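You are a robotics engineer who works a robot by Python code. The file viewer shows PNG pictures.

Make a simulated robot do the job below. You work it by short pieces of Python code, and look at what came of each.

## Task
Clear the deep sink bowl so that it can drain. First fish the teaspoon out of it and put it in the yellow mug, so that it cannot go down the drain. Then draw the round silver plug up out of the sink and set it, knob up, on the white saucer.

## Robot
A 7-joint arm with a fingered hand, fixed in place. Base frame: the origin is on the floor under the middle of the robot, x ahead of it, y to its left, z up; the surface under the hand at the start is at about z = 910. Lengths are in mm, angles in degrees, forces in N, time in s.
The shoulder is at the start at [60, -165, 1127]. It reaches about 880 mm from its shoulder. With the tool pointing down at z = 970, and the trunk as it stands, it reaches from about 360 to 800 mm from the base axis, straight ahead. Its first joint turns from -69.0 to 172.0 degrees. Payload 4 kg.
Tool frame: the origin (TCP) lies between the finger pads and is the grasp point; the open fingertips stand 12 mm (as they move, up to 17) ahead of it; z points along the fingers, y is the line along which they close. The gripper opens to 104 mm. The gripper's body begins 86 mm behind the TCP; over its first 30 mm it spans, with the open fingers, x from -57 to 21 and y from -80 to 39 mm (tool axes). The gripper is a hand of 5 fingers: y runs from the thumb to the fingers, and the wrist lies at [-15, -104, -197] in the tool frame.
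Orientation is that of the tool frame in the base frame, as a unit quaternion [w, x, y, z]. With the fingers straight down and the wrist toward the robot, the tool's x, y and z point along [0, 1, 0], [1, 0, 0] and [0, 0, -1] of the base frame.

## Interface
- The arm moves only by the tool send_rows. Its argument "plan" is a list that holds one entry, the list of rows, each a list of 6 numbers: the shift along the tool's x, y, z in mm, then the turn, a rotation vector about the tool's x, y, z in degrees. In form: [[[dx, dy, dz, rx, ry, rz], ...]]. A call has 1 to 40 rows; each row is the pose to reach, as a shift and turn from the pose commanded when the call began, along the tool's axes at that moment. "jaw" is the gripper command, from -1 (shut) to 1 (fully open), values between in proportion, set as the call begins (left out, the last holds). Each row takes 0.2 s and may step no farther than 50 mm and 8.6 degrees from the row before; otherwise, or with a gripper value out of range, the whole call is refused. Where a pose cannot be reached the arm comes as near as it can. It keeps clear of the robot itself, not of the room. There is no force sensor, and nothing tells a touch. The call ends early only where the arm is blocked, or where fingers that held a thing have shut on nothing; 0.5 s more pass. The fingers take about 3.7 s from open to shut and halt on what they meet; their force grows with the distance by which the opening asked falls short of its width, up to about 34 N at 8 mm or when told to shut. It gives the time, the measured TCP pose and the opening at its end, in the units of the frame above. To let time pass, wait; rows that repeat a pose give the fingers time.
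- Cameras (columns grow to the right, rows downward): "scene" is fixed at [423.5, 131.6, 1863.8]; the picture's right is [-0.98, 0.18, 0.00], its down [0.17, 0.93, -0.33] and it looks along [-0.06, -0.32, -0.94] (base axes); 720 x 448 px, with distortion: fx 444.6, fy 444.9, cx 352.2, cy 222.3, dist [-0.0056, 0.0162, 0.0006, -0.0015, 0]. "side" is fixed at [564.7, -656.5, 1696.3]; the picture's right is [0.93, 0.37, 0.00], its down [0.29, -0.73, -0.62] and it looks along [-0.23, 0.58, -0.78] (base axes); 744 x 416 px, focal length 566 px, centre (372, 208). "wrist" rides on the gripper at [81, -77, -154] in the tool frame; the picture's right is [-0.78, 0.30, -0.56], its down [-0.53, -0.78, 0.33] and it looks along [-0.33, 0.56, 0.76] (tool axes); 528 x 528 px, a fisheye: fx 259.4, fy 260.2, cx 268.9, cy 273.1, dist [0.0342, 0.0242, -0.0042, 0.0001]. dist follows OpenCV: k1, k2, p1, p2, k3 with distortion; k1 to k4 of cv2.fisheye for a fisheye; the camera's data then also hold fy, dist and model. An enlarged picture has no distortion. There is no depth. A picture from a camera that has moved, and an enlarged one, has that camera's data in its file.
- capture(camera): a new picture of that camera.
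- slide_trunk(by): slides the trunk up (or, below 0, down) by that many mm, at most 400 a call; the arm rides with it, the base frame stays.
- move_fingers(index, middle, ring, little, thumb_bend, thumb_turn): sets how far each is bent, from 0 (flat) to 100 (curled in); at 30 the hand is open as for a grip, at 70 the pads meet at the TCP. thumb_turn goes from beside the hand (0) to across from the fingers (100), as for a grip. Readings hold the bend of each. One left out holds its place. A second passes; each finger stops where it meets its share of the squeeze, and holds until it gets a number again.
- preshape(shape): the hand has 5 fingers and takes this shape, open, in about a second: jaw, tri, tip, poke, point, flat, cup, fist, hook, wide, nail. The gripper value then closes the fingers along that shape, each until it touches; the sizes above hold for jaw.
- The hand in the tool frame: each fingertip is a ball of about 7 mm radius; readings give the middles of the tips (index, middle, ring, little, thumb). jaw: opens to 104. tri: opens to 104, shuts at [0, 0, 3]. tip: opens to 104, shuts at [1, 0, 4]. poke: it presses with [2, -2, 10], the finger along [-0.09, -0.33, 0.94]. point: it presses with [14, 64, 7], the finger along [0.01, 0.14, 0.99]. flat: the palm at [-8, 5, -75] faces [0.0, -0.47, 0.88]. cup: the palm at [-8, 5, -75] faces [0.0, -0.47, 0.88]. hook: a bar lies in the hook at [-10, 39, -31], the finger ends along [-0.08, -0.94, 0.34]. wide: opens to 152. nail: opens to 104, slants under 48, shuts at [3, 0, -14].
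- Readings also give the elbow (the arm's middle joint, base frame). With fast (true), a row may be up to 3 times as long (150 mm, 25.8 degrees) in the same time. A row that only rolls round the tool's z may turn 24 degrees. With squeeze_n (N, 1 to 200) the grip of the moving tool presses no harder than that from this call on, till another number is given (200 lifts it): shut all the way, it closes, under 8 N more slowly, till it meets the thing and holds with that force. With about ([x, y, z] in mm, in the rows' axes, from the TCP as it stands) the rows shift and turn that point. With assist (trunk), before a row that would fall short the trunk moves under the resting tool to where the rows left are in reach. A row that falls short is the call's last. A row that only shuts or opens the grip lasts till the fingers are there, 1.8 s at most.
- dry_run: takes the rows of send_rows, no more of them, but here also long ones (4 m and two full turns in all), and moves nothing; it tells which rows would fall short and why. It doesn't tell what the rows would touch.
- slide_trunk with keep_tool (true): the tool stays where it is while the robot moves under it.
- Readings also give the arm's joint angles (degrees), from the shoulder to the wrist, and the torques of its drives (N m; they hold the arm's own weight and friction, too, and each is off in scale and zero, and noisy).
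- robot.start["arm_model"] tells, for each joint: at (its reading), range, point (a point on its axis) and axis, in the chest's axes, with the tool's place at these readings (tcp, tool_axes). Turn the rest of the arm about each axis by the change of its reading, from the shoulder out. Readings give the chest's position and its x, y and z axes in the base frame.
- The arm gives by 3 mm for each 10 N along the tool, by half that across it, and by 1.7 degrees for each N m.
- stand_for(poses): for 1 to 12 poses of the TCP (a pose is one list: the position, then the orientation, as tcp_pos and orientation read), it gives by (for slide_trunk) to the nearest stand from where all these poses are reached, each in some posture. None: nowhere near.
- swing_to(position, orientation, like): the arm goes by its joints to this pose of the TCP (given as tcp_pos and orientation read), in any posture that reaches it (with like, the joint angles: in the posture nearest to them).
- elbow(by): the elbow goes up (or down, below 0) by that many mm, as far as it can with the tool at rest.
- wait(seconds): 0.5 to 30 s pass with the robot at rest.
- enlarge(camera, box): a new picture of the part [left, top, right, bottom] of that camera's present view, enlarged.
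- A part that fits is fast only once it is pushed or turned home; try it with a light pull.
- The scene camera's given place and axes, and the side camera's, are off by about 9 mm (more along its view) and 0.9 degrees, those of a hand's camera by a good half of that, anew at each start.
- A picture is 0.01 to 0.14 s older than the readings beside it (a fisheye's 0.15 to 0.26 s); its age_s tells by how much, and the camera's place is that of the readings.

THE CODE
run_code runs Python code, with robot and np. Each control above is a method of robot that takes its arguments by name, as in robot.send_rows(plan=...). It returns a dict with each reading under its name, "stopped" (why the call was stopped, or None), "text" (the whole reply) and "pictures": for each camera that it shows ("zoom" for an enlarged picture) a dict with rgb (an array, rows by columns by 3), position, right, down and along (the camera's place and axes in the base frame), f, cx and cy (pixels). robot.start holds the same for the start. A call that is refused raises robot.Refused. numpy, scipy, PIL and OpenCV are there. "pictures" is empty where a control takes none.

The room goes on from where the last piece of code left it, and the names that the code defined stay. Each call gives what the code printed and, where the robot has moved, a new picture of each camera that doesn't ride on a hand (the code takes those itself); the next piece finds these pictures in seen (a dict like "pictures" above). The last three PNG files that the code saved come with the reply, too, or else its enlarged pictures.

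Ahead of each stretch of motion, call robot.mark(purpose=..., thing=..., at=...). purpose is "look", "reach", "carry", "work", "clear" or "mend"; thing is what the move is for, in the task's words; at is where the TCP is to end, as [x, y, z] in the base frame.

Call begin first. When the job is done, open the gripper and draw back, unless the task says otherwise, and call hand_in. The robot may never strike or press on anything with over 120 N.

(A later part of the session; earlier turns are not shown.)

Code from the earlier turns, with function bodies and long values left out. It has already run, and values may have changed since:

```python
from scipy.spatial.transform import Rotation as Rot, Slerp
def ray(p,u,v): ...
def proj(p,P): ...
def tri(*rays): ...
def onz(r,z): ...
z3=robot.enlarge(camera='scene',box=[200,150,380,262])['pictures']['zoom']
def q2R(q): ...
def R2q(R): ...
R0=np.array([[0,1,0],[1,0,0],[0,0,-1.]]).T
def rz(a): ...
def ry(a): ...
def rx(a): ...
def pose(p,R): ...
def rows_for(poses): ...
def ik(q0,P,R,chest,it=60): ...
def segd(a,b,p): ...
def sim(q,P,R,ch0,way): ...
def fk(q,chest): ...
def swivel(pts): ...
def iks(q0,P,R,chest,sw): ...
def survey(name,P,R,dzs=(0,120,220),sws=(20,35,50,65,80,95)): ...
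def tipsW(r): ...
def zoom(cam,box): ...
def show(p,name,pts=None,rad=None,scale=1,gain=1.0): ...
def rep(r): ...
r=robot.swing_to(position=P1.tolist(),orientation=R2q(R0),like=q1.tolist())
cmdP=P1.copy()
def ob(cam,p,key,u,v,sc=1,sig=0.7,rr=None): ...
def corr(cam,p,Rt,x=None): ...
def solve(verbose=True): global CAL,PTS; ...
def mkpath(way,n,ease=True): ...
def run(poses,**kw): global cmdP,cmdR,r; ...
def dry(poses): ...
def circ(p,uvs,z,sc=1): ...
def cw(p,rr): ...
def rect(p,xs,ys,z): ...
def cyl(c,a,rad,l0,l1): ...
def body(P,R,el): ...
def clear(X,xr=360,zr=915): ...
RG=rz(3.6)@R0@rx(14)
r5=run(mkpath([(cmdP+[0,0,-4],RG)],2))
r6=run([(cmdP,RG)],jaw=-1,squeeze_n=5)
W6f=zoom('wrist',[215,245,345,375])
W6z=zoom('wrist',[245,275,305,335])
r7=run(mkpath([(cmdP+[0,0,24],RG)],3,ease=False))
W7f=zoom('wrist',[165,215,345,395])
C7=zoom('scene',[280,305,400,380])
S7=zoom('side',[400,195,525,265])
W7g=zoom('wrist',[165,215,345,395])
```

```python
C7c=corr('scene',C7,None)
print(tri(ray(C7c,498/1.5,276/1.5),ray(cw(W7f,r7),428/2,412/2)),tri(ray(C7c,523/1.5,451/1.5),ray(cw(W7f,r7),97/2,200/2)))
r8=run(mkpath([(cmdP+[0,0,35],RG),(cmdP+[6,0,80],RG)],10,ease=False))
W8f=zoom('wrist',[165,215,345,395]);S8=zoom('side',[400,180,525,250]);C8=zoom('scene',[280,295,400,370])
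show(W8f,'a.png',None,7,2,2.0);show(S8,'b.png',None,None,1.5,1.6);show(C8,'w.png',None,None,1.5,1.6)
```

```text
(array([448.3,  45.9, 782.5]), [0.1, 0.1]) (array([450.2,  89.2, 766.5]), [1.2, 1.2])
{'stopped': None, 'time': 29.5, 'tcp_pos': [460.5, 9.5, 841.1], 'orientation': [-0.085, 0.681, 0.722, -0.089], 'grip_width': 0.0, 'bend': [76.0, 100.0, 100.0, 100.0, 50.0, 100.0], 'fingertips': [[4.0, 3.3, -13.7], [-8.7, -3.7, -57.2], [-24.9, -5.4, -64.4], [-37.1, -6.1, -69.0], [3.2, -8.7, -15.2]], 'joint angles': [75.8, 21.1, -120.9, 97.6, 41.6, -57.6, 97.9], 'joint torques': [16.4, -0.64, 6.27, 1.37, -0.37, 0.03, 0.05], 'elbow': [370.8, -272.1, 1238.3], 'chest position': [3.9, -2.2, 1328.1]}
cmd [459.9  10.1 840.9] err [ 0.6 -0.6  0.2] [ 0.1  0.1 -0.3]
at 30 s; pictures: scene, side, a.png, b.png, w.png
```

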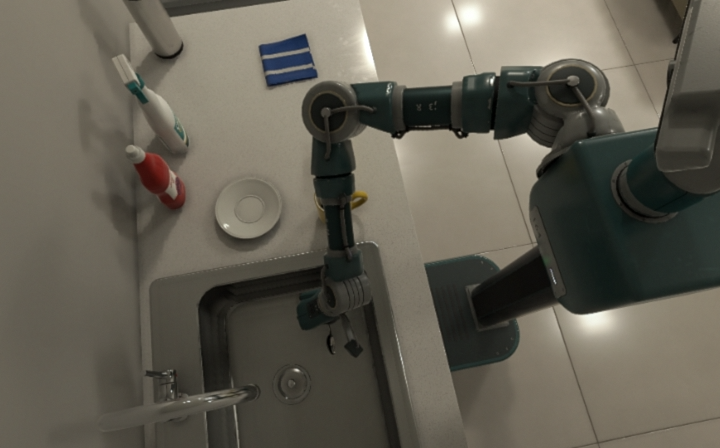

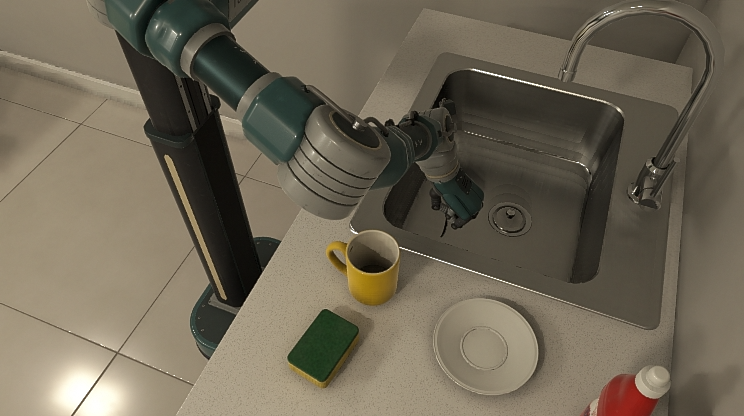

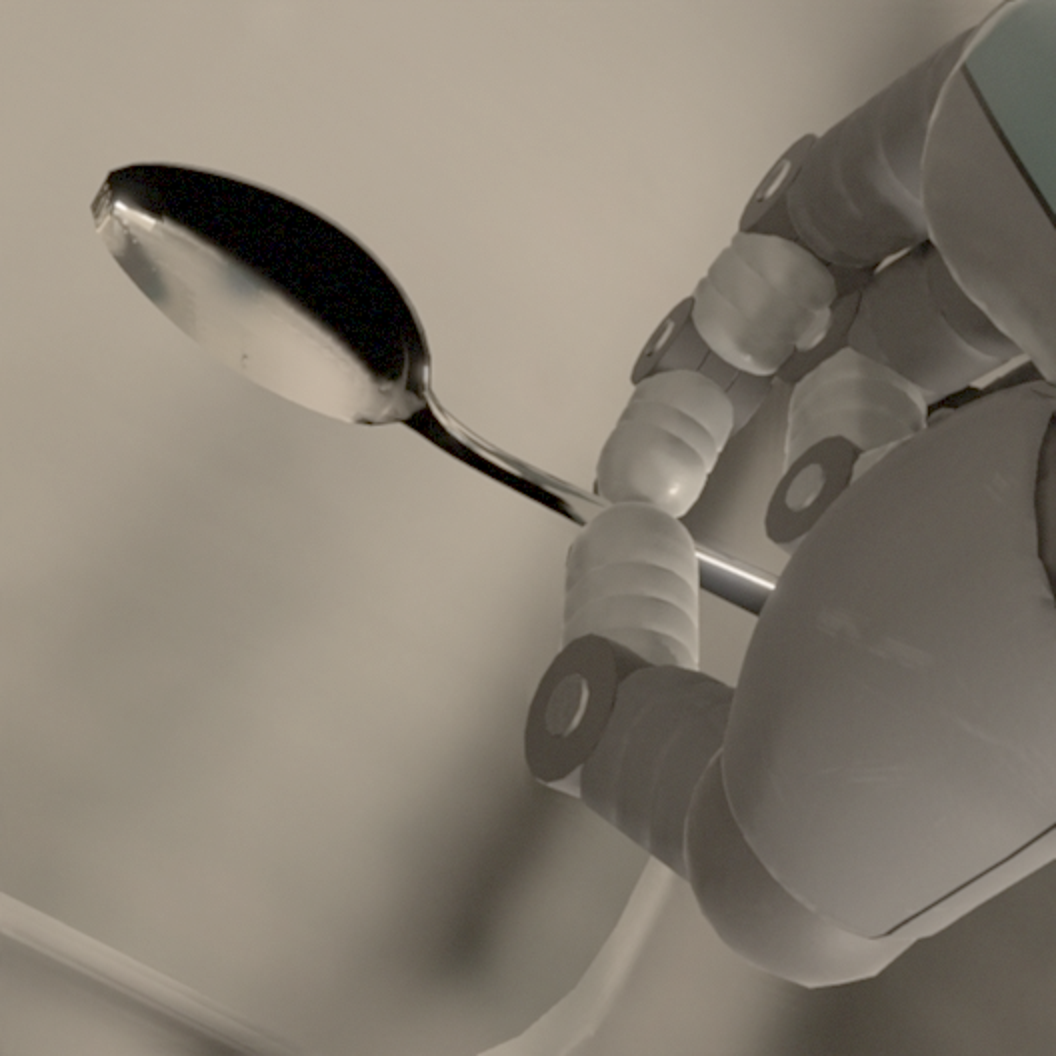

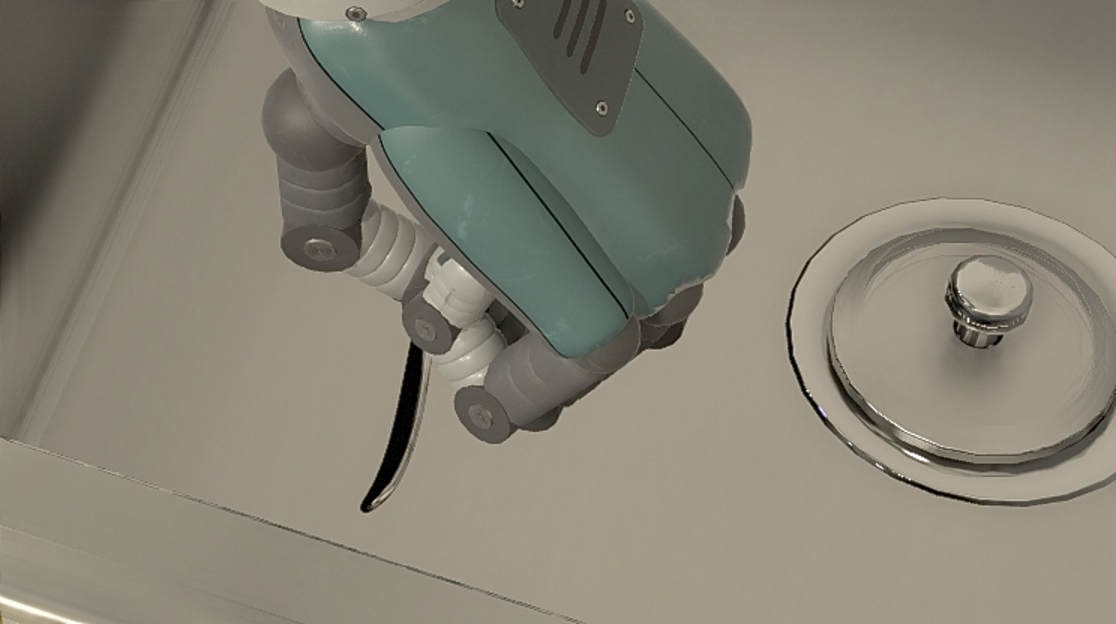

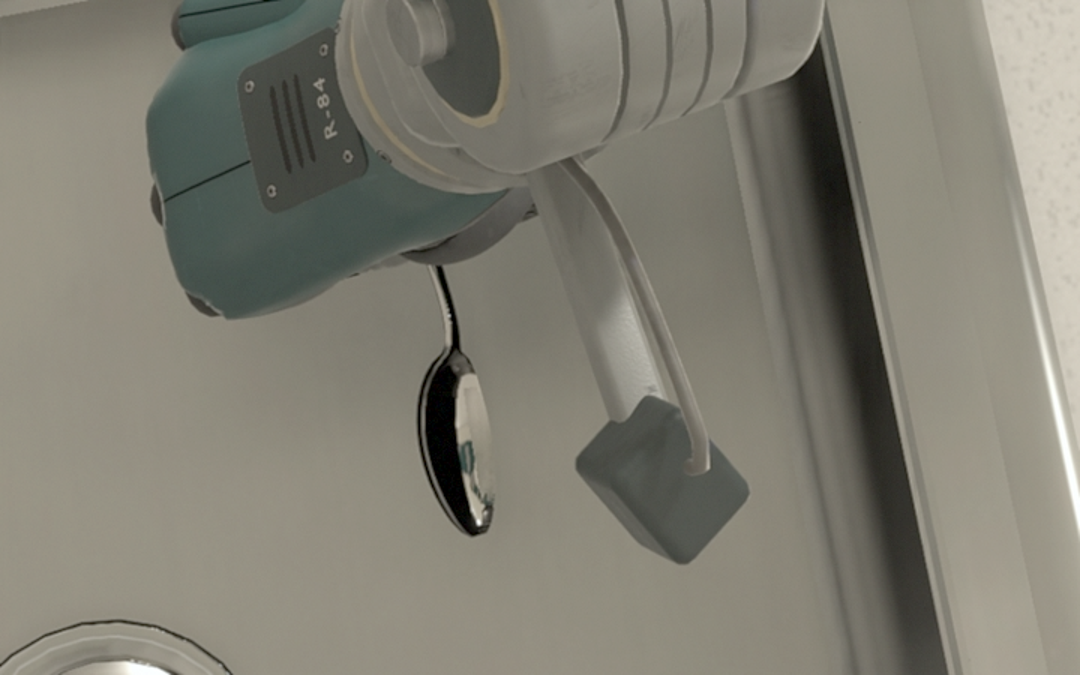

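```python
R8=q2R(r8['orientation']);P8=np.array(r8['tcp_pos'])
C8c=corr('scene',C8,None)
for a,b in[((455,349),(424,407)),((480,535),(99,195))]:
    X=tri(ray(C8c,a[0]/1.5,a[1]/1.5),ray(cw(W8f,r8),b[0]/2,b[1]/2));print(X,R8.T@(X[0]-P8))
print([R8.T@(onz(ray(corr('side',S8,None),365/1.5,511/1.5),z)-P8) for z in (845,850,855,860)])
MUG=PTS['mug'].copy();print(MUG)
PINCH=np.array([4,-3,-13.]);TIP=np.array([79,-10,-11.]);ch=np.array(r['chest position'])
out=[]
for yaw in (-30,-15,0,15,30,45):
  for tilt in (65,):
    for roll in (0,14,28,42):
      R=rz(yaw)@R0@ry(-tilt)@rx(roll)
      mid=R@(PINCH+TIP)/2;P=np.r_[MUG[:2]-mid[:2],1018-(R@PINCH)[2]]
      for sw in (60,75):
        q,e=iks(r['joint angles'],P,R,ch,sw)
        print(yaw,tilt,roll,sw,q,round(e),'wr',P+R@[-15,-104,-197],'cam',P+R@[81,-77,-154],'dq',round(np.linalg.norm(q-r['joint angles'])))
```

```text
(array([456.6,  46.2, 860.9]), [0.1, 0.1]) [ 36.9  -6.5 -18.7]
(array([458.8,  89.2, 846.1]), [0.8, 0.8]) [79.7  1.6 -5.5]
[array([-49.7,  -1.2,  -3.8]), array([-53.4,  -2. ,  -8.8]), array([-57. ,  -2.8, -13.7]), array([-60.7,  -3.7, -18.7])]
[ 399.2 -217.7 1005.4]
-30 65 0 60 [  94.8   21.  -137.6  111.4   69.5 -115.   101.5] 12 wr [ 386.7  -44.4 1113. ] cam [ 410.9  -56.5 1007.8] dq 70
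-30 65 0 75 [  93.9   23.3 -135.5  111.6   67.6 -115.    99.8] 39 wr [ 386.7  -44.4 1113. ] cam [ 410.9  -56.5 1007.8] dq 69
-30 65 14 60 [  93.7   23.8 -133.3  103.7   78.7 -115.    97.3] 6 wr [ 436.1  -54.1 1121. ] cam [ 448.2  -64.7 1013.6] dq 72
-30 65 14 75 [  92.7   25.7 -131.3  104.3   76.8 -115.    96.5] 34 wr [ 436.1  -54.1 1121. ] cam [ 448.2  -64.7 1013.6] dq 71
-30 65 28 60 [  92.6   25.7 -130.9   95.4   88.  -115.    93.6] 4 wr [ 482.7  -74.6 1123.9] cam [ 483.2  -81.1 1015.5] dq 77
-30 65 28 75 [  91.5   27.6 -128.7   96.5   86.2 -115.    93.6] 32 wr [ 482.7  -74.6 1123.9] cam [ 483.2  -81.1 1015.5] dq 75
-30 65 42 60 [  91.6   27.1 -130.3   87.1   97.7 -115.    90.5] 6 wr [ 523.6 -104.9 1121.6] cam [ 513.7 -104.7 1013.4] dq 84
-30 65 42 75 [  90.4   29.2 -127.5   88.7   95.6 -115.    91.3] 33 wr [ 523.6 -104.9 1121.6] cam [ 513.7 -104.7 1013.4] dq 82
-15 65 0 60 [  95.    22.1 -139.9  119.2   55.8 -115.    97.5] 13 wr [ 342.3  -53.6 1113. ] cam [ 368.8  -59.  1007.8] dq 69
-15 65 0 75 [  93.7   25.5 -136.9  119.    53.  -115.    93.8] 39 wr [ 342.3  -53.6 1113. ] cam [ 368.8  -59.  1007.8] dq 67
-15 65 14 60 [  93.9   24.  -134.6  111.5   66.6 -115.    93.3] 5 wr [ 392.5  -50.1 1121. ] cam [ 407.   -57.2 1013.6] dq 68
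-15 65 14 75 [  92.7   26.4 -132.3  111.7   64.5 -115.    91.3] 32 wr [ 392.5  -50.1 1121. ] cam [ 407.   -57.2 1013.6] dq 67
-15 65 28 60 [  92.9   25.1 -131.5  102.8   77.1 -115.    89.4] 2 wr [ 442.8  -57.9 1123.9] cam [ 445.   -64.  1015.5] dq 71
-15 65 28 75 [  91.7   27.1 -129.3  103.3   75.2 -115.    88.5] 30 wr [ 442.8  -57.9 1123.9] cam [ 445.   -64.  1015.5] dq 70
-15 65 42 60 [  92.    25.6 -130.4   93.6   87.4 -115.    85.9] 4 wr [ 490.2  -76.6 1121.6] cam [ 480.5  -78.9 1013.4] dq 77
-15 65 42 75 [  90.8   27.5 -128.1   94.6   85.5 -115.    85.9] 31 wr [ 490.2  -76.6 1121.6] cam [ 480.5  -78.9 1013.4] dq 75
0 65 0 60 [  94.4   25.6 -142.4  126.3   38.8 -115.    90.6] 13 wr [ 301.7  -73.9 1113. ] cam [ 328.7  -72.3 1007.8] dq 71
0 65 0 75 [  90.8   33.1 -135.9  126.2   31.8 -115.    81.5] 36 wr [ 301.7  -73.9 1113. ] cam [ 328.7  -72.3 1007.8] dq 71
0 65 14 60 [  93.7   25.4 -136.6  119.3   52.9 -115.    88.4] 4 wr [ 349.4  -57.5 1121. ] cam [ 365.2  -60.7 1013.6] dq 68
0 65 14 75 [  91.9   29.  -133.1  119.1   49.7 -115.    84.3] 30 wr [ 349.4  -57.5 1121. ] cam [ 365.2  -60.7 1013.6] dq 67
0 65 28 60 [  92.9   25.4 -132.6  110.6   65.2 -115.    85.1] 1 wr [ 400.   -52.1 1123.9] cam [ 403.6  -57.4 1015.5] dq 68
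0 65 28 75 [  91.5   27.8 -130.   110.7   62.9 -115.    83. ] 28 wr [ 400.   -52.1 1123.9] cam [ 403.6  -57.4 1015.5] dq 67
0 65 42 60 [  92.1   25.  -130.8  101.    76.6 -115.    81.8] 1 wr [ 450.6  -57.9 1121.6] cam [ 441.9  -62.6 1013.4] dq 72
0 65 42 75 [  91.    26.9 -128.5  101.5   74.6 -115.    80.9] 29 wr [ 450.6  -57.9 1121.6] cam [ 441.9  -62.6 1013.4] dq 71
15 65 0 60 [  90.4   34.6 -142.6  132.5   14.3 -115.    76.5] 7 wr [ 267.8 -104.1 1113. ] cam [ 293.5  -95.5 1007.8] dq 81
15 65 0 75 [  76.3   46.8 -125.8  132.7   -0.8 -115.    58.1] 13 wr [ 267.8 -104.1 1113. ] cam [ 293.5  -95.5 1007.8] dq 93
15 65 14 60 [  92.6   28.8 -138.8  126.5   36.1 -115.    81. ] 3 wr [ 309.6  -75.9 1121. ] cam [ 325.7  -74.8 1013.6] dq 71
15 65 14 75 [  88.1   35.9 -131.5  126.3   29.2 -115.    71.8] 25 wr [ 309.6  -75.9 1121. ] cam [ 325.7  -74.8 1013.6] dq 74
15 65 28 60 [  92.8   26.5 -134.6  118.4   52.  -114.6   80.2] 0 wr [ 357.1  -57.5 1123.9] cam [ 362.   -61.7 1015.5] dq 68
15 65 28 75 [  90.5   30.3 -130.5  118.2   48.4 -115.    75.8] 25 wr [ 357.1  -57.5 1123.9] cam [ 362.   -61.7 1015.5] dq 68
15 65 42 60 [  92.3   25.  -132.   108.9   65.1 -114.7   77.8] 0 wr [ 407.4  -50.  1121.6] cam [ 400.3  -56.9 1013.4] dq 69
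15 65 42 75 [  90.7   27.5 -129.1  109.    62.6 -115.    75.6] 27 wr [ 407.4  -50.  1121.6] cam [ 400.3  -56.9 1013.4] dq 69
30 65 0 60 [  86.5   44.8 -143.7  136.8   -9.6 -108.1   61.8] 0 wr [ 242.9 -141.9 1113. ] cam [ 265.5 -127.  1007.8] dq 96
30 65 0 75 [  71.7   54.4 -125.8  136.8  -18.3 -104.6   47.4] 0 wr [ 242.9 -141.9 1113. ] cam [ 265.5 -127.  1007.8] dq 105
30 65 14 60 [  90.5   34.9 -141.1  132.6   15.9 -113.2   70.1] 0 wr [ 276.  -103.9 1121. ] cam [ 291.2  -98.7 1013.6] dq 81
30 65 14 75 [  78.2   44.5 -126.2  132.6    4.2 -115.    54.6] 2 wr [ 276.  -103.9 1121. ] cam [ 291.2  -98.7 1013.6] dq 91
30 65 28 60 [  92.4   29.1 -137.4  125.7   36.6 -113.7   73.5] 0 wr [ 317.1  -73.9 1123.9] cam [ 322.9  -76.7 1015.5] dq 72
30 65 28 75 [  86.5   36.3 -129.   125.5   29.1 -115.    64. ] 18 wr [ 317.1  -73.9 1123.9] cam [ 322.9  -76.7 1015.5] dq 76
30 65 42 60 [  92.5   25.8 -134.2  116.8   52.5 -114.    73.2] 0 wr [ 363.8  -53.6 1121.6] cam [ 358.6  -62.1 1013.4] dq 69
30 65 42 75 [  89.6   29.7 -129.6  116.6   48.5 -115.    68.7] 23 wr [ 363.8  -53.6 1121.6] cam [ 358.6  -62.1 1013.4] dq 70
45 65 0 60 [  83.5   59.6 -142.3  138.4  -29.2  -88.9   48.9] 0 wr [ 228.6 -185.  1113. ] cam [ 246.6 -164.8 1007.8] dq 110
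45 65 0 75 [  59.    68.2 -113.9  138.4  -32.5  -81.5   36.5] 0 wr [ 228.6 -185.  1113. ] cam [ 246.6 -164.8 1007.8] dq 119
45 65 14 60 [  88.7   44.5 -143.4  136.9   -5.5 -104.7   56.6] 0 wr [ 250.7 -139.7 1121. ] cam [ 264.1 -130.8 1013.6] dq 94
45 65 14 75 [  73.8   54.  -125.6  136.9  -13.5 -102.3   42.1] 0 wr [ 250.7 -139.7 1121. ] cam [ 264.1 -130.8 1013.6] dq 104
45 65 28 60 [  91.3   34.2 -140.5  131.9   18.2 -111.    64. ] 0 wr [ 282.6 -100.  1123.9] cam [ 289.  -101.2 1015.5] dq 81
45 65 28 75 [  78.9   43.3 -125.7  131.9    7.2 -114.1   49.2] 0 wr [ 282.6 -100.  1123.9] cam [ 289.  -101.2 1015.5] dq 92
45 65 42 60 [  92.2   28.  -137.   124.3   37.7 -113.1   67.2] 0 wr [ 322.5  -68.4 1121.6] cam [ 319.7  -77.9 1013.4] dq 73
45 65 42 75 [  86.1   34.9 -128.4  124.1   30.2 -115.    57.9] 17 wr [ 322.5  -68.4 1121.6] cam [ 319.7  -77.9 1013.4] dq 78
at 30 s; pictures: none, as the robot has not moved
```

```python
TIP=np.array([79,-2,-10.])
RM=rz(20)@R0@ry(-60)@rx(7)
mid=RM@(PINCH*0.56+TIP*0.44);PM=np.r_[MUG[:2]-mid[:2],1018-(RM@PINCH)[2]]
sl=Slerp([0,1],Rot.from_matrix([RG,RM]))
up=PM+[0,0,85]
pp=mkpath([([462,0,950],sl(0.12).as_matrix()),([440,-90,1060],sl(0.6).as_matrix()),(up,RM)],22)
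for p,R in pp[1::2]: print(p,'tip',p+R@TIP,'end',p+R@[-57,-3,-14],'cam',p+R@[81,-77,-154])
d=robot.dry_run(plan=[rows_for(pp+[(PM+[0,0,40],RM),(PM,RM)])])['text'];print(d)
if d.startswith('every row'):
    r9=run(pp)
    W9=robot.capture(camera='wrist')['pictures']['wrist'];S9=zoom('side',[280,170,460,310])
    show(W9,'a.png',None,7,2,1.5);show(S9,'b.png',None,None,1.5,1.4)
```

```text
[460.8   9.7 862.8] tip [456.   88.6 872.1] end [465.  -47.  877.8] cam [ 417.5   89.8 1029.9]
[461.7   7.4 897.3] tip [456.   86.5 904.1] end [466.3 -48.8 914. ] cam [ 415.9   92.1 1061.4]
[462.    2.2 937.5] tip [454.8  81.5 939.8] end [467.3 -52.9 957.5] cam [ 411.7   95.2 1095.7]
[460.4  -9.5 977.9] tip [450.8  69.4 972.3] end [ 466.6  -62.2 1003.2] cam [ 402.3   96.5 1124.9]
[ 453.2  -37.4 1018.4] tip [440.2  38.8 999.4] end [ 460.6  -84.9 1052.3] cam [ 381.8   87.5 1142.8]
[ 443.6  -74.5 1050.8] tip [ 427.9   -3.8 1017.6] end [ 451.3 -114.6 1093.1] cam [ 358.    65.9 1146.6]
[ 435.3 -112.1 1070.4] tip [ 418.1  -47.7 1026.8] end [ 442.5 -145.4 1118.3] cam [ 339.2   36.  1141.4]
[ 427.2 -152.6 1085.4] tip [ 409.5  -94.5 1033.8] end [ 433.7 -179.6 1137.2] cam [ 323.    -1.1 1134.7]
[ 419.8 -191.6 1094.9] tip [ 402.1 -139.3 1037.5] end [ 425.4 -213.5 1149.2] cam [ 309.7  -39.6 1126.3]
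[ 413.8 -223.9 1099. ] tip [ 396.4 -176.1 1037.8] end [ 418.7 -241.9 1154.8] cam [ 299.9  -72.7 1117.5]
[ 410.1 -244.4 1099.8] tip [ 392.9 -199.3 1036.5] end [ 414.5 -260.  1156.3] cam [ 294.   -94.  1110.8]
every row is in reach
fingertips at the last pose, as now bent (base frame): [[411.0, -230.0, 1018.0], [399.0, -201.0, 1051.0], [398.0, -203.0, 1069.0], [398.0, -205.0, 1081.0], [398.0, -232.0, 1020.0]]
{'stopped': None, 'time': 34.5, 'tcp_pos': [410.7, -245.3, 1100.3], 'orientation': [0.378, 0.522, 0.69, -0.329], 'grip_width': 0.0, 'bend': [76.0, 100.0, 100.0, 100.0, 50.0, 100.0], 'fingertips': [[4.0, 3.3, -13.7], [-8.7, -3.7, -57.2], [-24.9, -5.4, -64.4], [-37.1, -6.1, -69.0], [3.2, -8.7, -15.2]], 'joint angles': [114.9, 31.3, -146.4, 143.1, 35.5, -105.9, 80.7], 'joint torques': [13.04, -1.68, 4.06, 0.81, -0.46, -1.09, 0.1], 'elbow': [334.1, -328.7, 1438.6], 'chest position': [4.5, -3.8, 1328.1]}
cmd [ 410.1 -244.4 1099.8] err [ 0.6 -0.9  0.5] [ 0.1 -0.1 -0.1]
at 35 s; pictures: scene, side, a.png, b.png
```

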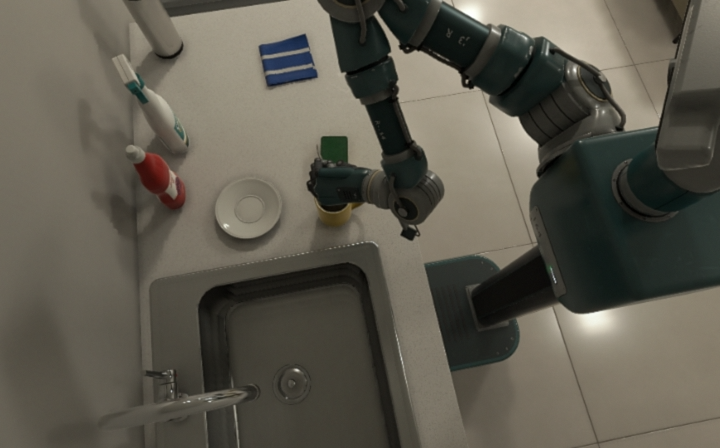

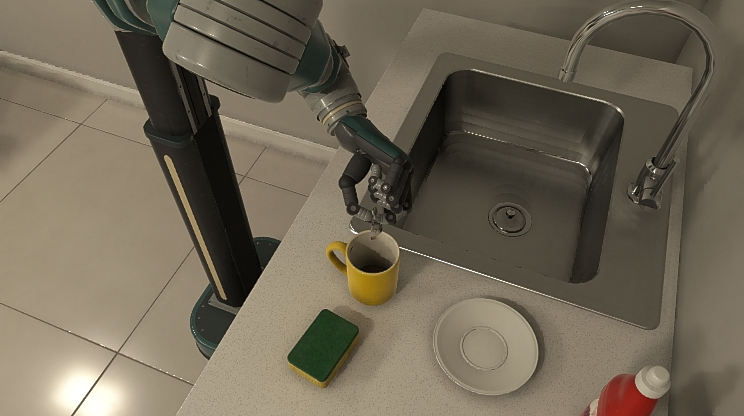

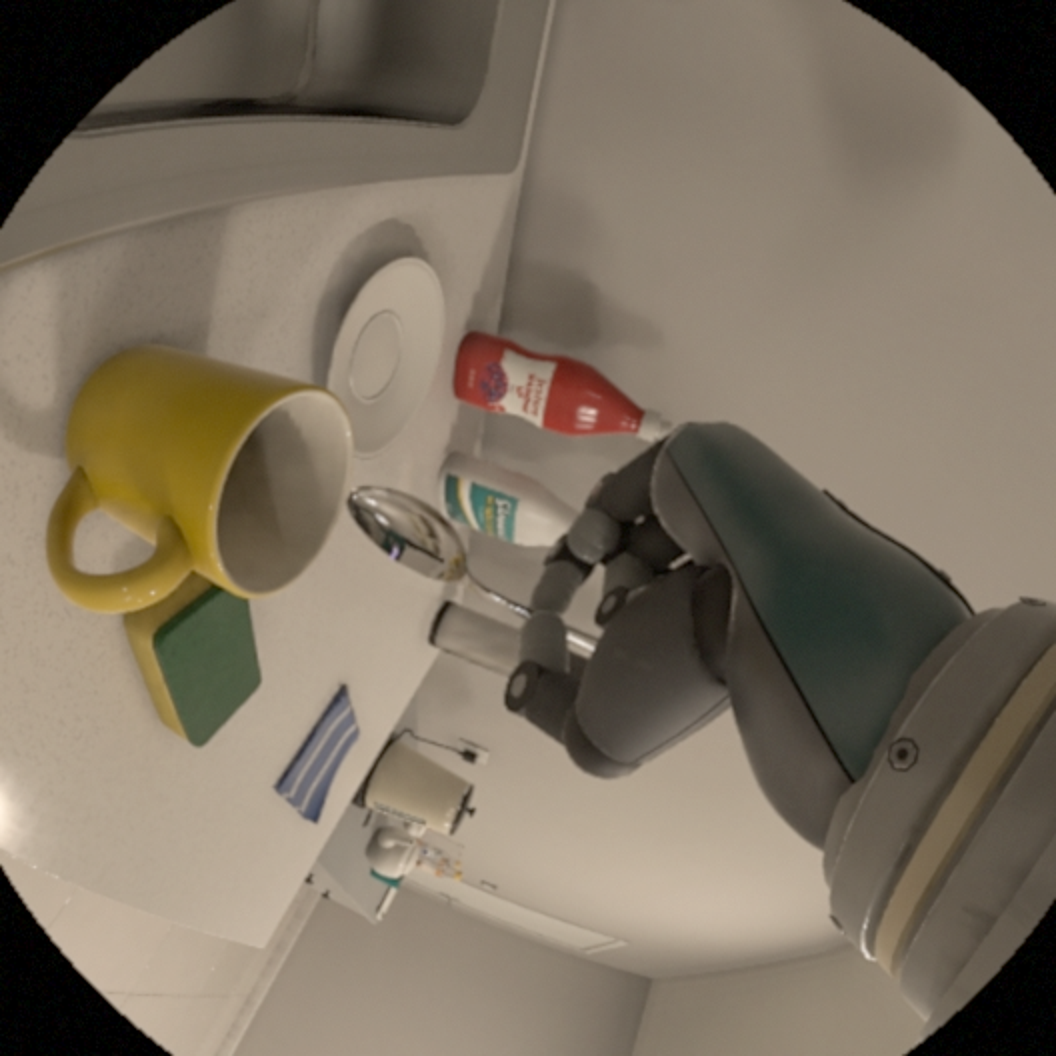

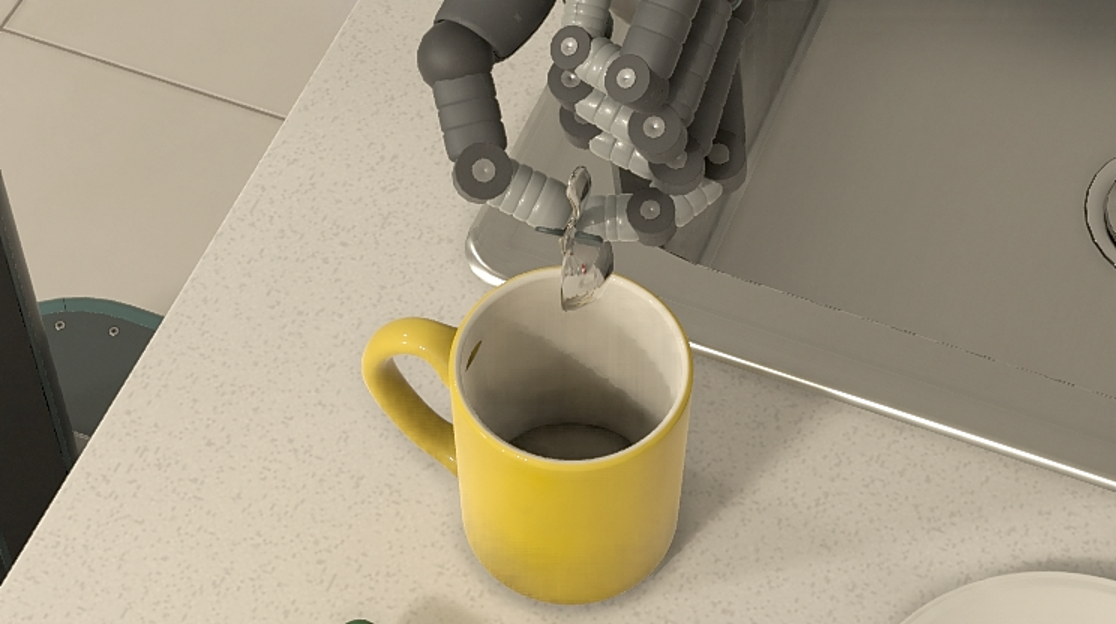

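```python
S9c=corr('side',S9,None);W9c=cw(W9,r9)
print('tip',tri(ray(S9c,571/1.5,303/1.5),ray(W9c,350/2,495/2)))
rimW=[(315,390),(347,418),(350,468),(329,533),(290,583),(250,596),(220,569),(215,511),(237,451),(271,408)]
rimS=[(454,370),(478,307),(560,271),(650,298),(688,365),(660,430),(570,464),(490,440)]
for z in(1000,1005,1010):print(circ(W9c,rimW,z,2),circ(S9c,rimS,z,1.5))
for z in(910,920,930):print(onz(ray(S9c,571/1.5,423/1.5),z)-MUG, onz(ray(corr('scene',z3,None),535,188),z)-MUG)
for nm,x in[('thIP',[3,-32,-23]),('thMP',[3,-52,-55]),('idxDIP',[5,17,-20]),('idxPIP',[7,40,-35]),('idxMCP',[12,30,-85])]: 
    X=PM+RM@x;print(nm,X,np.linalg.norm(X[:2]-MUG[:2]))
```

```text
tip (array([ 398.8, -209.3, 1031.1]), [3.5, 3.5])
(array([ 405.7, -223.4, 1000. ]), np.float64(39.79), np.float64(0.49)) (array([ 397. , -214.4, 1000. ]), np.float64(38.5), np.float64(0.27))
(array([ 400.9, -217.9, 1005. ]), np.float64(38.05), np.float64(0.47)) (array([ 398.2, -217.6, 1005. ]), np.float64(38.22), np.float64(0.27))
(array([ 396. , -212.4, 1010. ]), np.float64(36.31), np.float64(0.45)) (array([ 399.5, -220.8, 1010. ]), np.float64(37.94), np.float64(0.27))
[-14.5  36.6 -95.4] [ -4.5 -37.1 -95.4]
[-12.2  30.5 -85.4] [ -4.2 -33.1 -85.4]
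[ -9.9  24.5 -75.4] [ -3.8 -29.1 -75.4]
thIP [ 374.5 -231.1 1025.6] 28.15044670329118
thMP [ 349.4 -208.8 1042.7] 50.65257667201009
idxDIP [ 422.2 -221.  1019.4] 23.160272805710196
idxPIP [ 441.4 -201.8 1023.7] 45.088152484294355
idxMCP [ 421.9 -159.4 1044.8] 62.60190584043192
at 35 s; pictures: none, as the robot has not moved
```

```python
r10=run(mkpath([(PM+[-1,3,-2],RM)],9))
W10=zoom('wrist',[130,190,350,410]);S10=zoom('side',[280,185,460,325])
show(W10,'a.png',None,7,2,1.5);show(S10,'b.png',None,None,1.5,1.4)
```

```text
{'stopped': None, 'time': 36.8, 'tcp_pos': [411.1, -241.4, 1012.5], 'orientation': [0.38, 0.522, 0.689, -0.33], 'grip_width': 0.0, 'bend': [76.0, 100.0, 100.0, 100.0, 50.0, 100.0], 'fingertips': [[4.0, 3.3, -13.7], [-8.7, -3.7, -57.2], [-24.9, -5.4, -64.4], [-37.1, -6.1, -69.0], [3.2, -8.7, -15.2]], 'joint angles': [97.4, 29.4, -146.9, 133.9, 25.1, -109.2, 84.1], 'joint torques': [13.48, -0.05, 3.71, 1.89, -0.47, -0.96, -0.03], 'elbow': [361.7, -323.8, 1346.6], 'chest position': [2.8, -2.7, 1325.8]}
cmd [ 409.1 -241.4 1012.8] err [ 2.  -0.  -0.3] [-0.1 -0.2 -0.2]
at 37 s; pictures: scene, side, a.png, b.png
```

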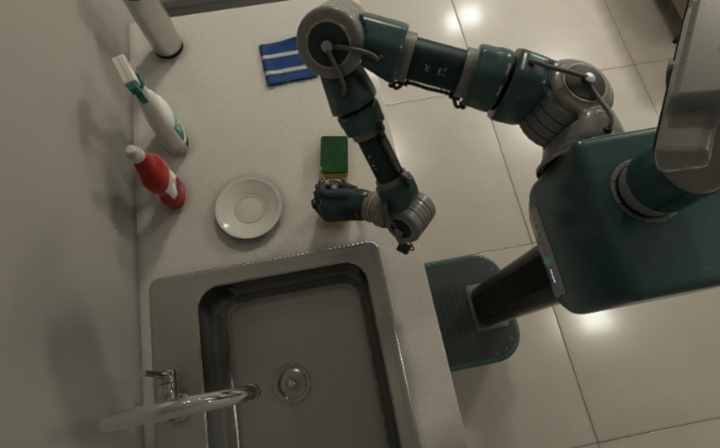

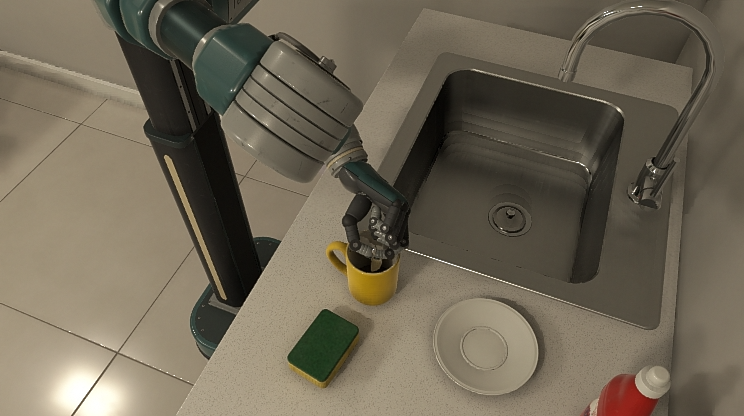

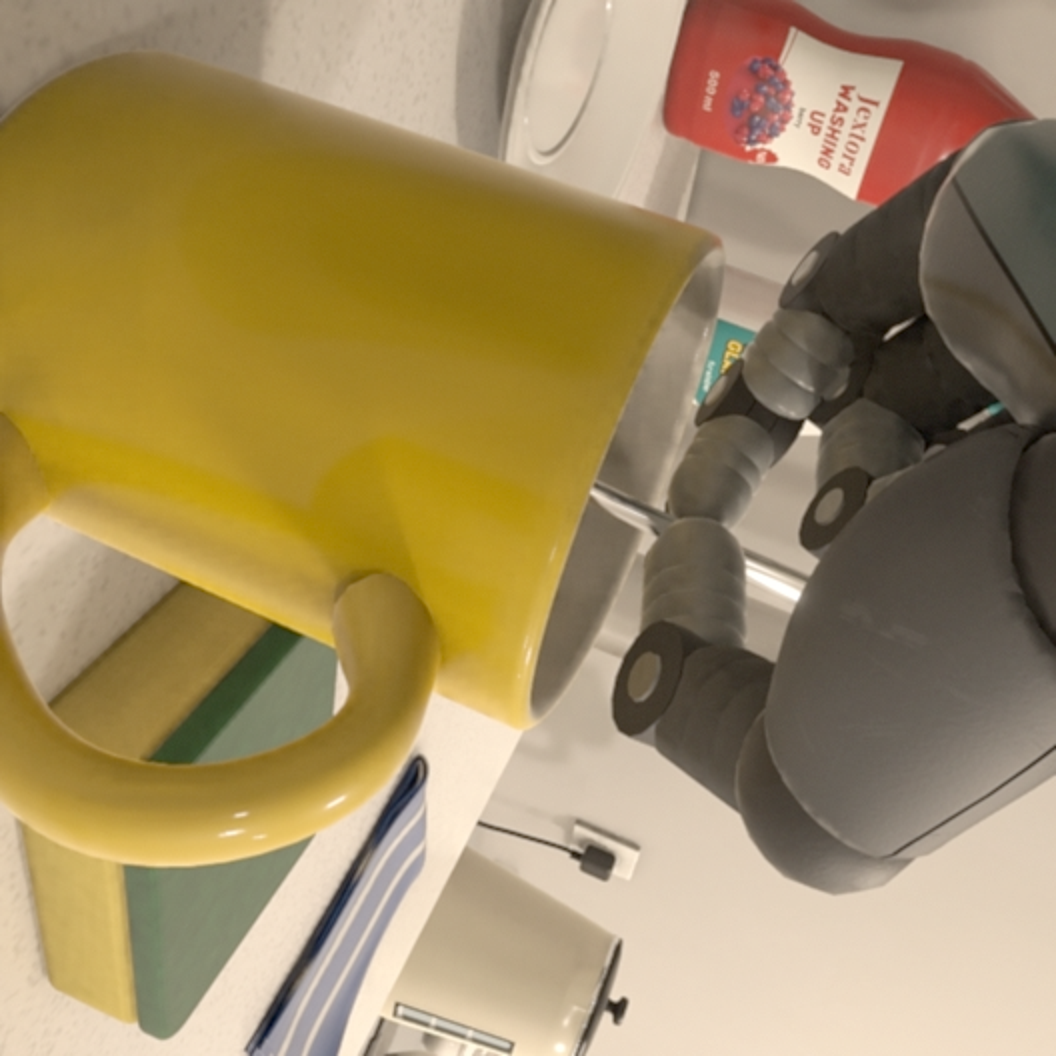

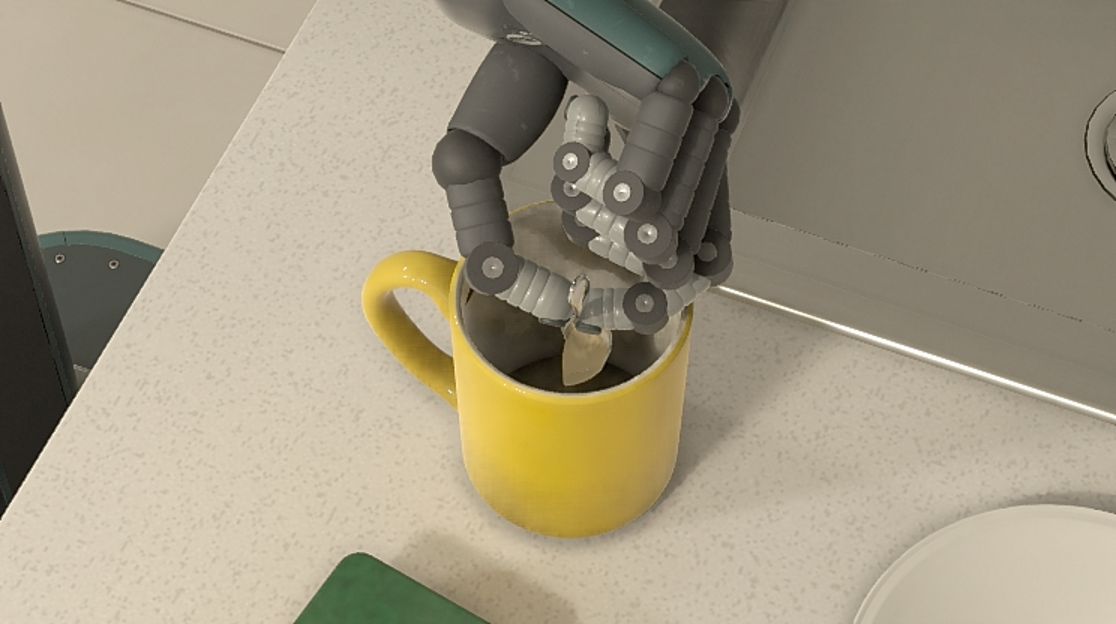

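```python
robot.mark(purpose='clear',thing='teaspoon',at=[float(x) for x in cmdP])
r11=run([(cmdP,RM)],jaw=-0.45)
W11=zoom('wrist',[130,190,350,410]);S11=zoom('side',[280,185,460,325])
show(W11,'a.png',None,7,2,1.5);show(S11,'b.png',None,None,1.5,1.4)
```

```text
{'stopped': None, 'time': 38.4, 'tcp_pos': [411.0, -241.5, 1012.6], 'orientation': [0.38, 0.522, 0.689, -0.329], 'grip_width': 28.5, 'bend': [70.0, 93.0, 96.0, 97.0, 50.0, 100.0], 'fingertips': [[2.2, 22.4, -12.5], [-8.8, -4.0, -47.7], [-24.7, -5.8, -56.9], [-35.9, -7.2, -62.9], [3.2, -22.3, -14.6]], 'joint angles': [97.4, 29.5, -146.9, 133.9, 25.1, -109.1, 84.1], 'joint torques': [13.55, -0.5, 3.75, 2.15, -0.44, -1.04, 0.02], 'elbow': [361.7, -323.8, 1346.6], 'chest position': [2.8, -2.7, 1325.8]}
cmd [ 409.1 -241.4 1012.8] err [ 1.9 -0.1 -0.2] [-0.1 -0.3 -0.1]
at 38 s; pictures: scene, side, a.png, b.png
```

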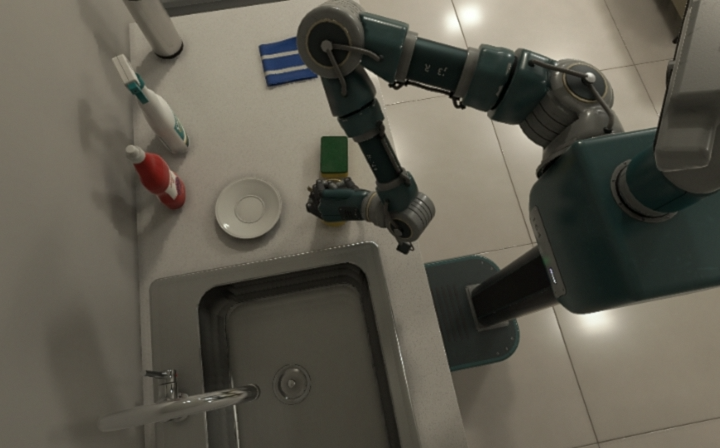

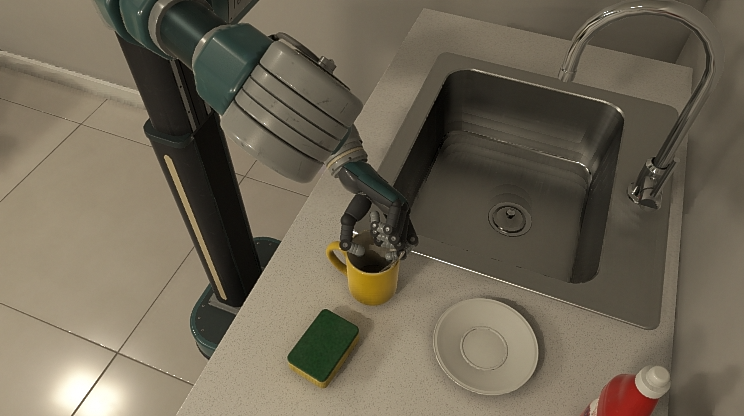

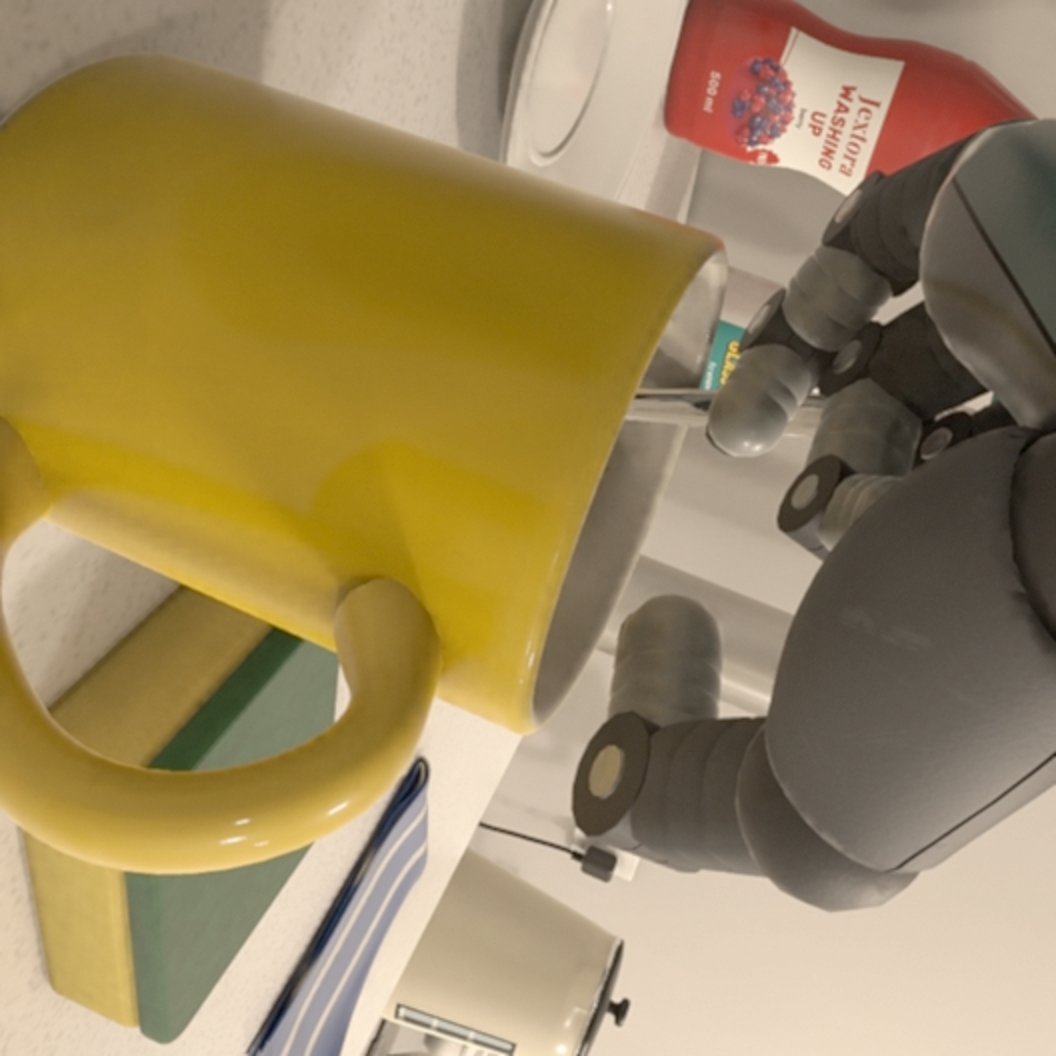

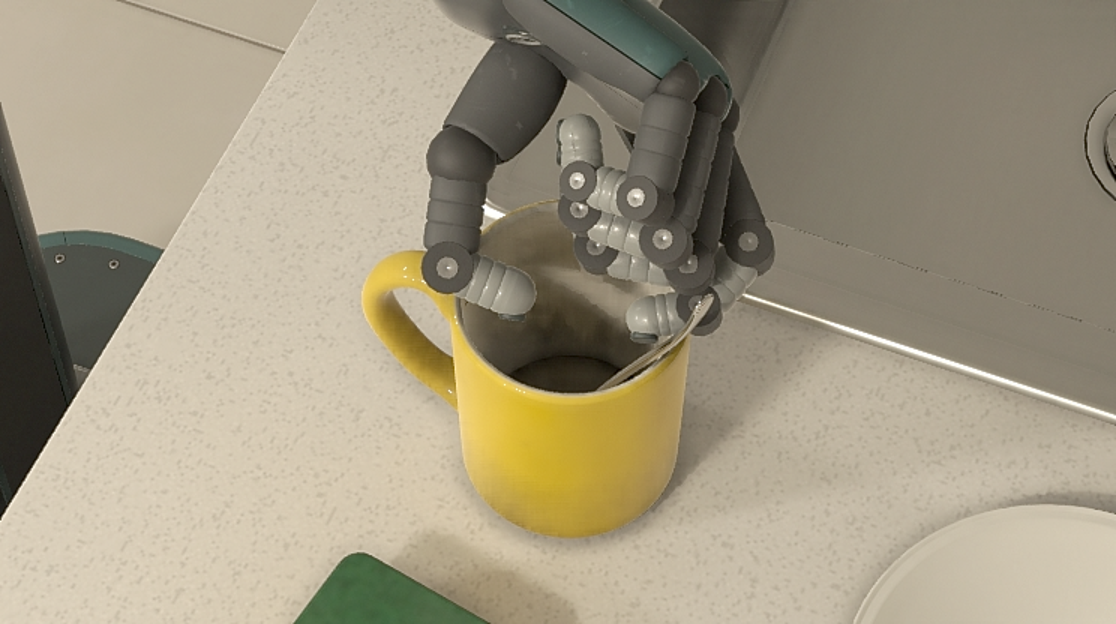

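```python
RP=rz(20)@R0
sl=Slerp([0,1],Rot.from_matrix([RM,RP]))
Pc=np.array([435,-120,1055.])
robot.mark(purpose='clear',thing='teaspoon',at=Pc.tolist())
pp=mkpath([(cmdP+[-8,32,32],sl(0.05).as_matrix()),(Pc,sl(0.55).as_matrix())],9)
d=robot.dry_run(plan=[rows_for(pp)])['text'];print(d)
assert d.startswith('every row')
r12=run(pp)
robot.mark(purpose='reach',thing='round silver plug',at=[570,132,762])
r=robot.preshape(shape='tri');rep(r)
pp=mkpath([([510,35,950],sl(0.93).as_matrix()),([562,120,850],RP),([570,132,800],RP)],16)
d=robot.dry_run(plan=[rows_for(pp+[([570,132,758],RP)])])['text'];print(d)
assert d.startswith('every row')
r13=run(pp,jaw=-0.3)
W13=zoom('wrist',[180,225,340,385]);S13=zoom('side',[440,175,565,245])
print(tipsW(r13))
show(cw(W13,r13),'a.png',np.r_[tipsW(r13)[[0,1,4]],[PTS['knob']]],7,2,1.7);show(corr('side',S13,None),'b.png',np.r_[tipsW(r13)[[0,1,4]],[PTS['knob']]],7,1.5,1.5)
```

```text
every row is in reach
fingertips at the last pose, as now bent (base frame): [[454.0, -106.0, 1065.0], [429.0, -107.0, 1102.0], [431.0, -118.0, 1117.0], [432.0, -124.0, 1128.0], [412.0, -117.0, 1068.0]]
{'stopped': None, 'time': 40.8, 'tcp_pos': [434.3, -120.5, 1053.8], 'orientation': [0.175, 0.57, 0.788, -0.153], 'grip_width': 28.5, 'bend': [70.0, 93.0, 95.0, 96.0, 50.0, 100.0], 'fingertips': [[2.2, 22.4, -12.5], [-8.8, -4.0, -47.7], [-25.0, -6.8, -54.9], [-37.5, -8.7, -61.2], [3.2, -22.3, -14.6]], 'joint angles': [102.6, 39.0, -122.6, 135.9, 39.5, -85.7, 79.4], 'joint torques': [13.15, -0.26, 5.86, 0.96, -0.79, -0.4, 0.08], 'elbow': [332.1, -365.3, 1374.0], 'chest position': [3.5, -3.6, 1326.5]}
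cmd [ 435. -120. 1055.] err [-0.7 -0.5 -1.2] [ 0.2  0.1 -0.1]
{'stopped': None, 'time': 41.7, 'tcp_pos': [434.2, -120.8, 1053.6], 'orientation': [0.176, 0.57, 0.788, -0.153], 'grip_width': 98.8, 'bend': [31.0, 33.0, 95.0, 96.0, 31.0, 98.0], 'fingertips': [[8.0, 58.8, 3.3], [-9.5, 55.1, 4.0], [-25.0, -6.8, -54.9], [-37.5, -8.7, -61.2], [1.2, -59.3, 2.2]], 'joint angles': [102.6, 39.0, -122.6, 136.0, 39.4, -85.8, 79.5], 'joint torques': [14.01, -1.01, 5.98, 0.61, -0.69, -0.43, 0.07], 'elbow': [331.1, -367.8, 1373.6], 'chest position': [3.6, -3.6, 1326.5]}
every row is in reach
fingertips at the last pose, as now bent (base frame): [[622.0, 159.0, 755.0], [625.0, 142.0, 754.0], [572.0, 106.0, 814.0], [575.0, 95.0, 820.0], [514.0, 113.0, 756.0]]
{'stopped': None, 'time': 45.3, 'tcp_pos': [569.4, 132.1, 800.8], 'orientation': [0.0, 0.574, 0.819, 0.0], 'grip_width': 36.5, 'bend': [56.0, 56.0, 95.0, 96.0, 55.0, 100.0], 'fingertips': [[7.5, 25.6, 3.5], [-8.8, 25.0, 3.4], [-24.2, -6.8, -54.6], [-36.6, -7.8, -61.9], [0.3, -26.1, 3.0]], 'joint angles': [65.8, 2.0, -115.7, 63.0, 32.1, -40.6, 81.5], 'joint torques': [17.41, -2.37, 6.5, 0.72, -0.55, 0.11, 0.05], 'elbow': [367.7, -157.1, 1175.6], 'chest position': [2.9, 0.3, 1326.8]}
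cmd [570. 132. 800.] err [-0.6  0.1  0.8] [ 0.  0. -0.]
[[590.9 147.9 797.3]
 [595.9 132.4 797.4]
 [571.3 107.  855.4]
 [574.6  95.  862.7]
 [544.8 123.5 797.8]]
at 45 s; pictures: scene, side, a.png, b.png
```

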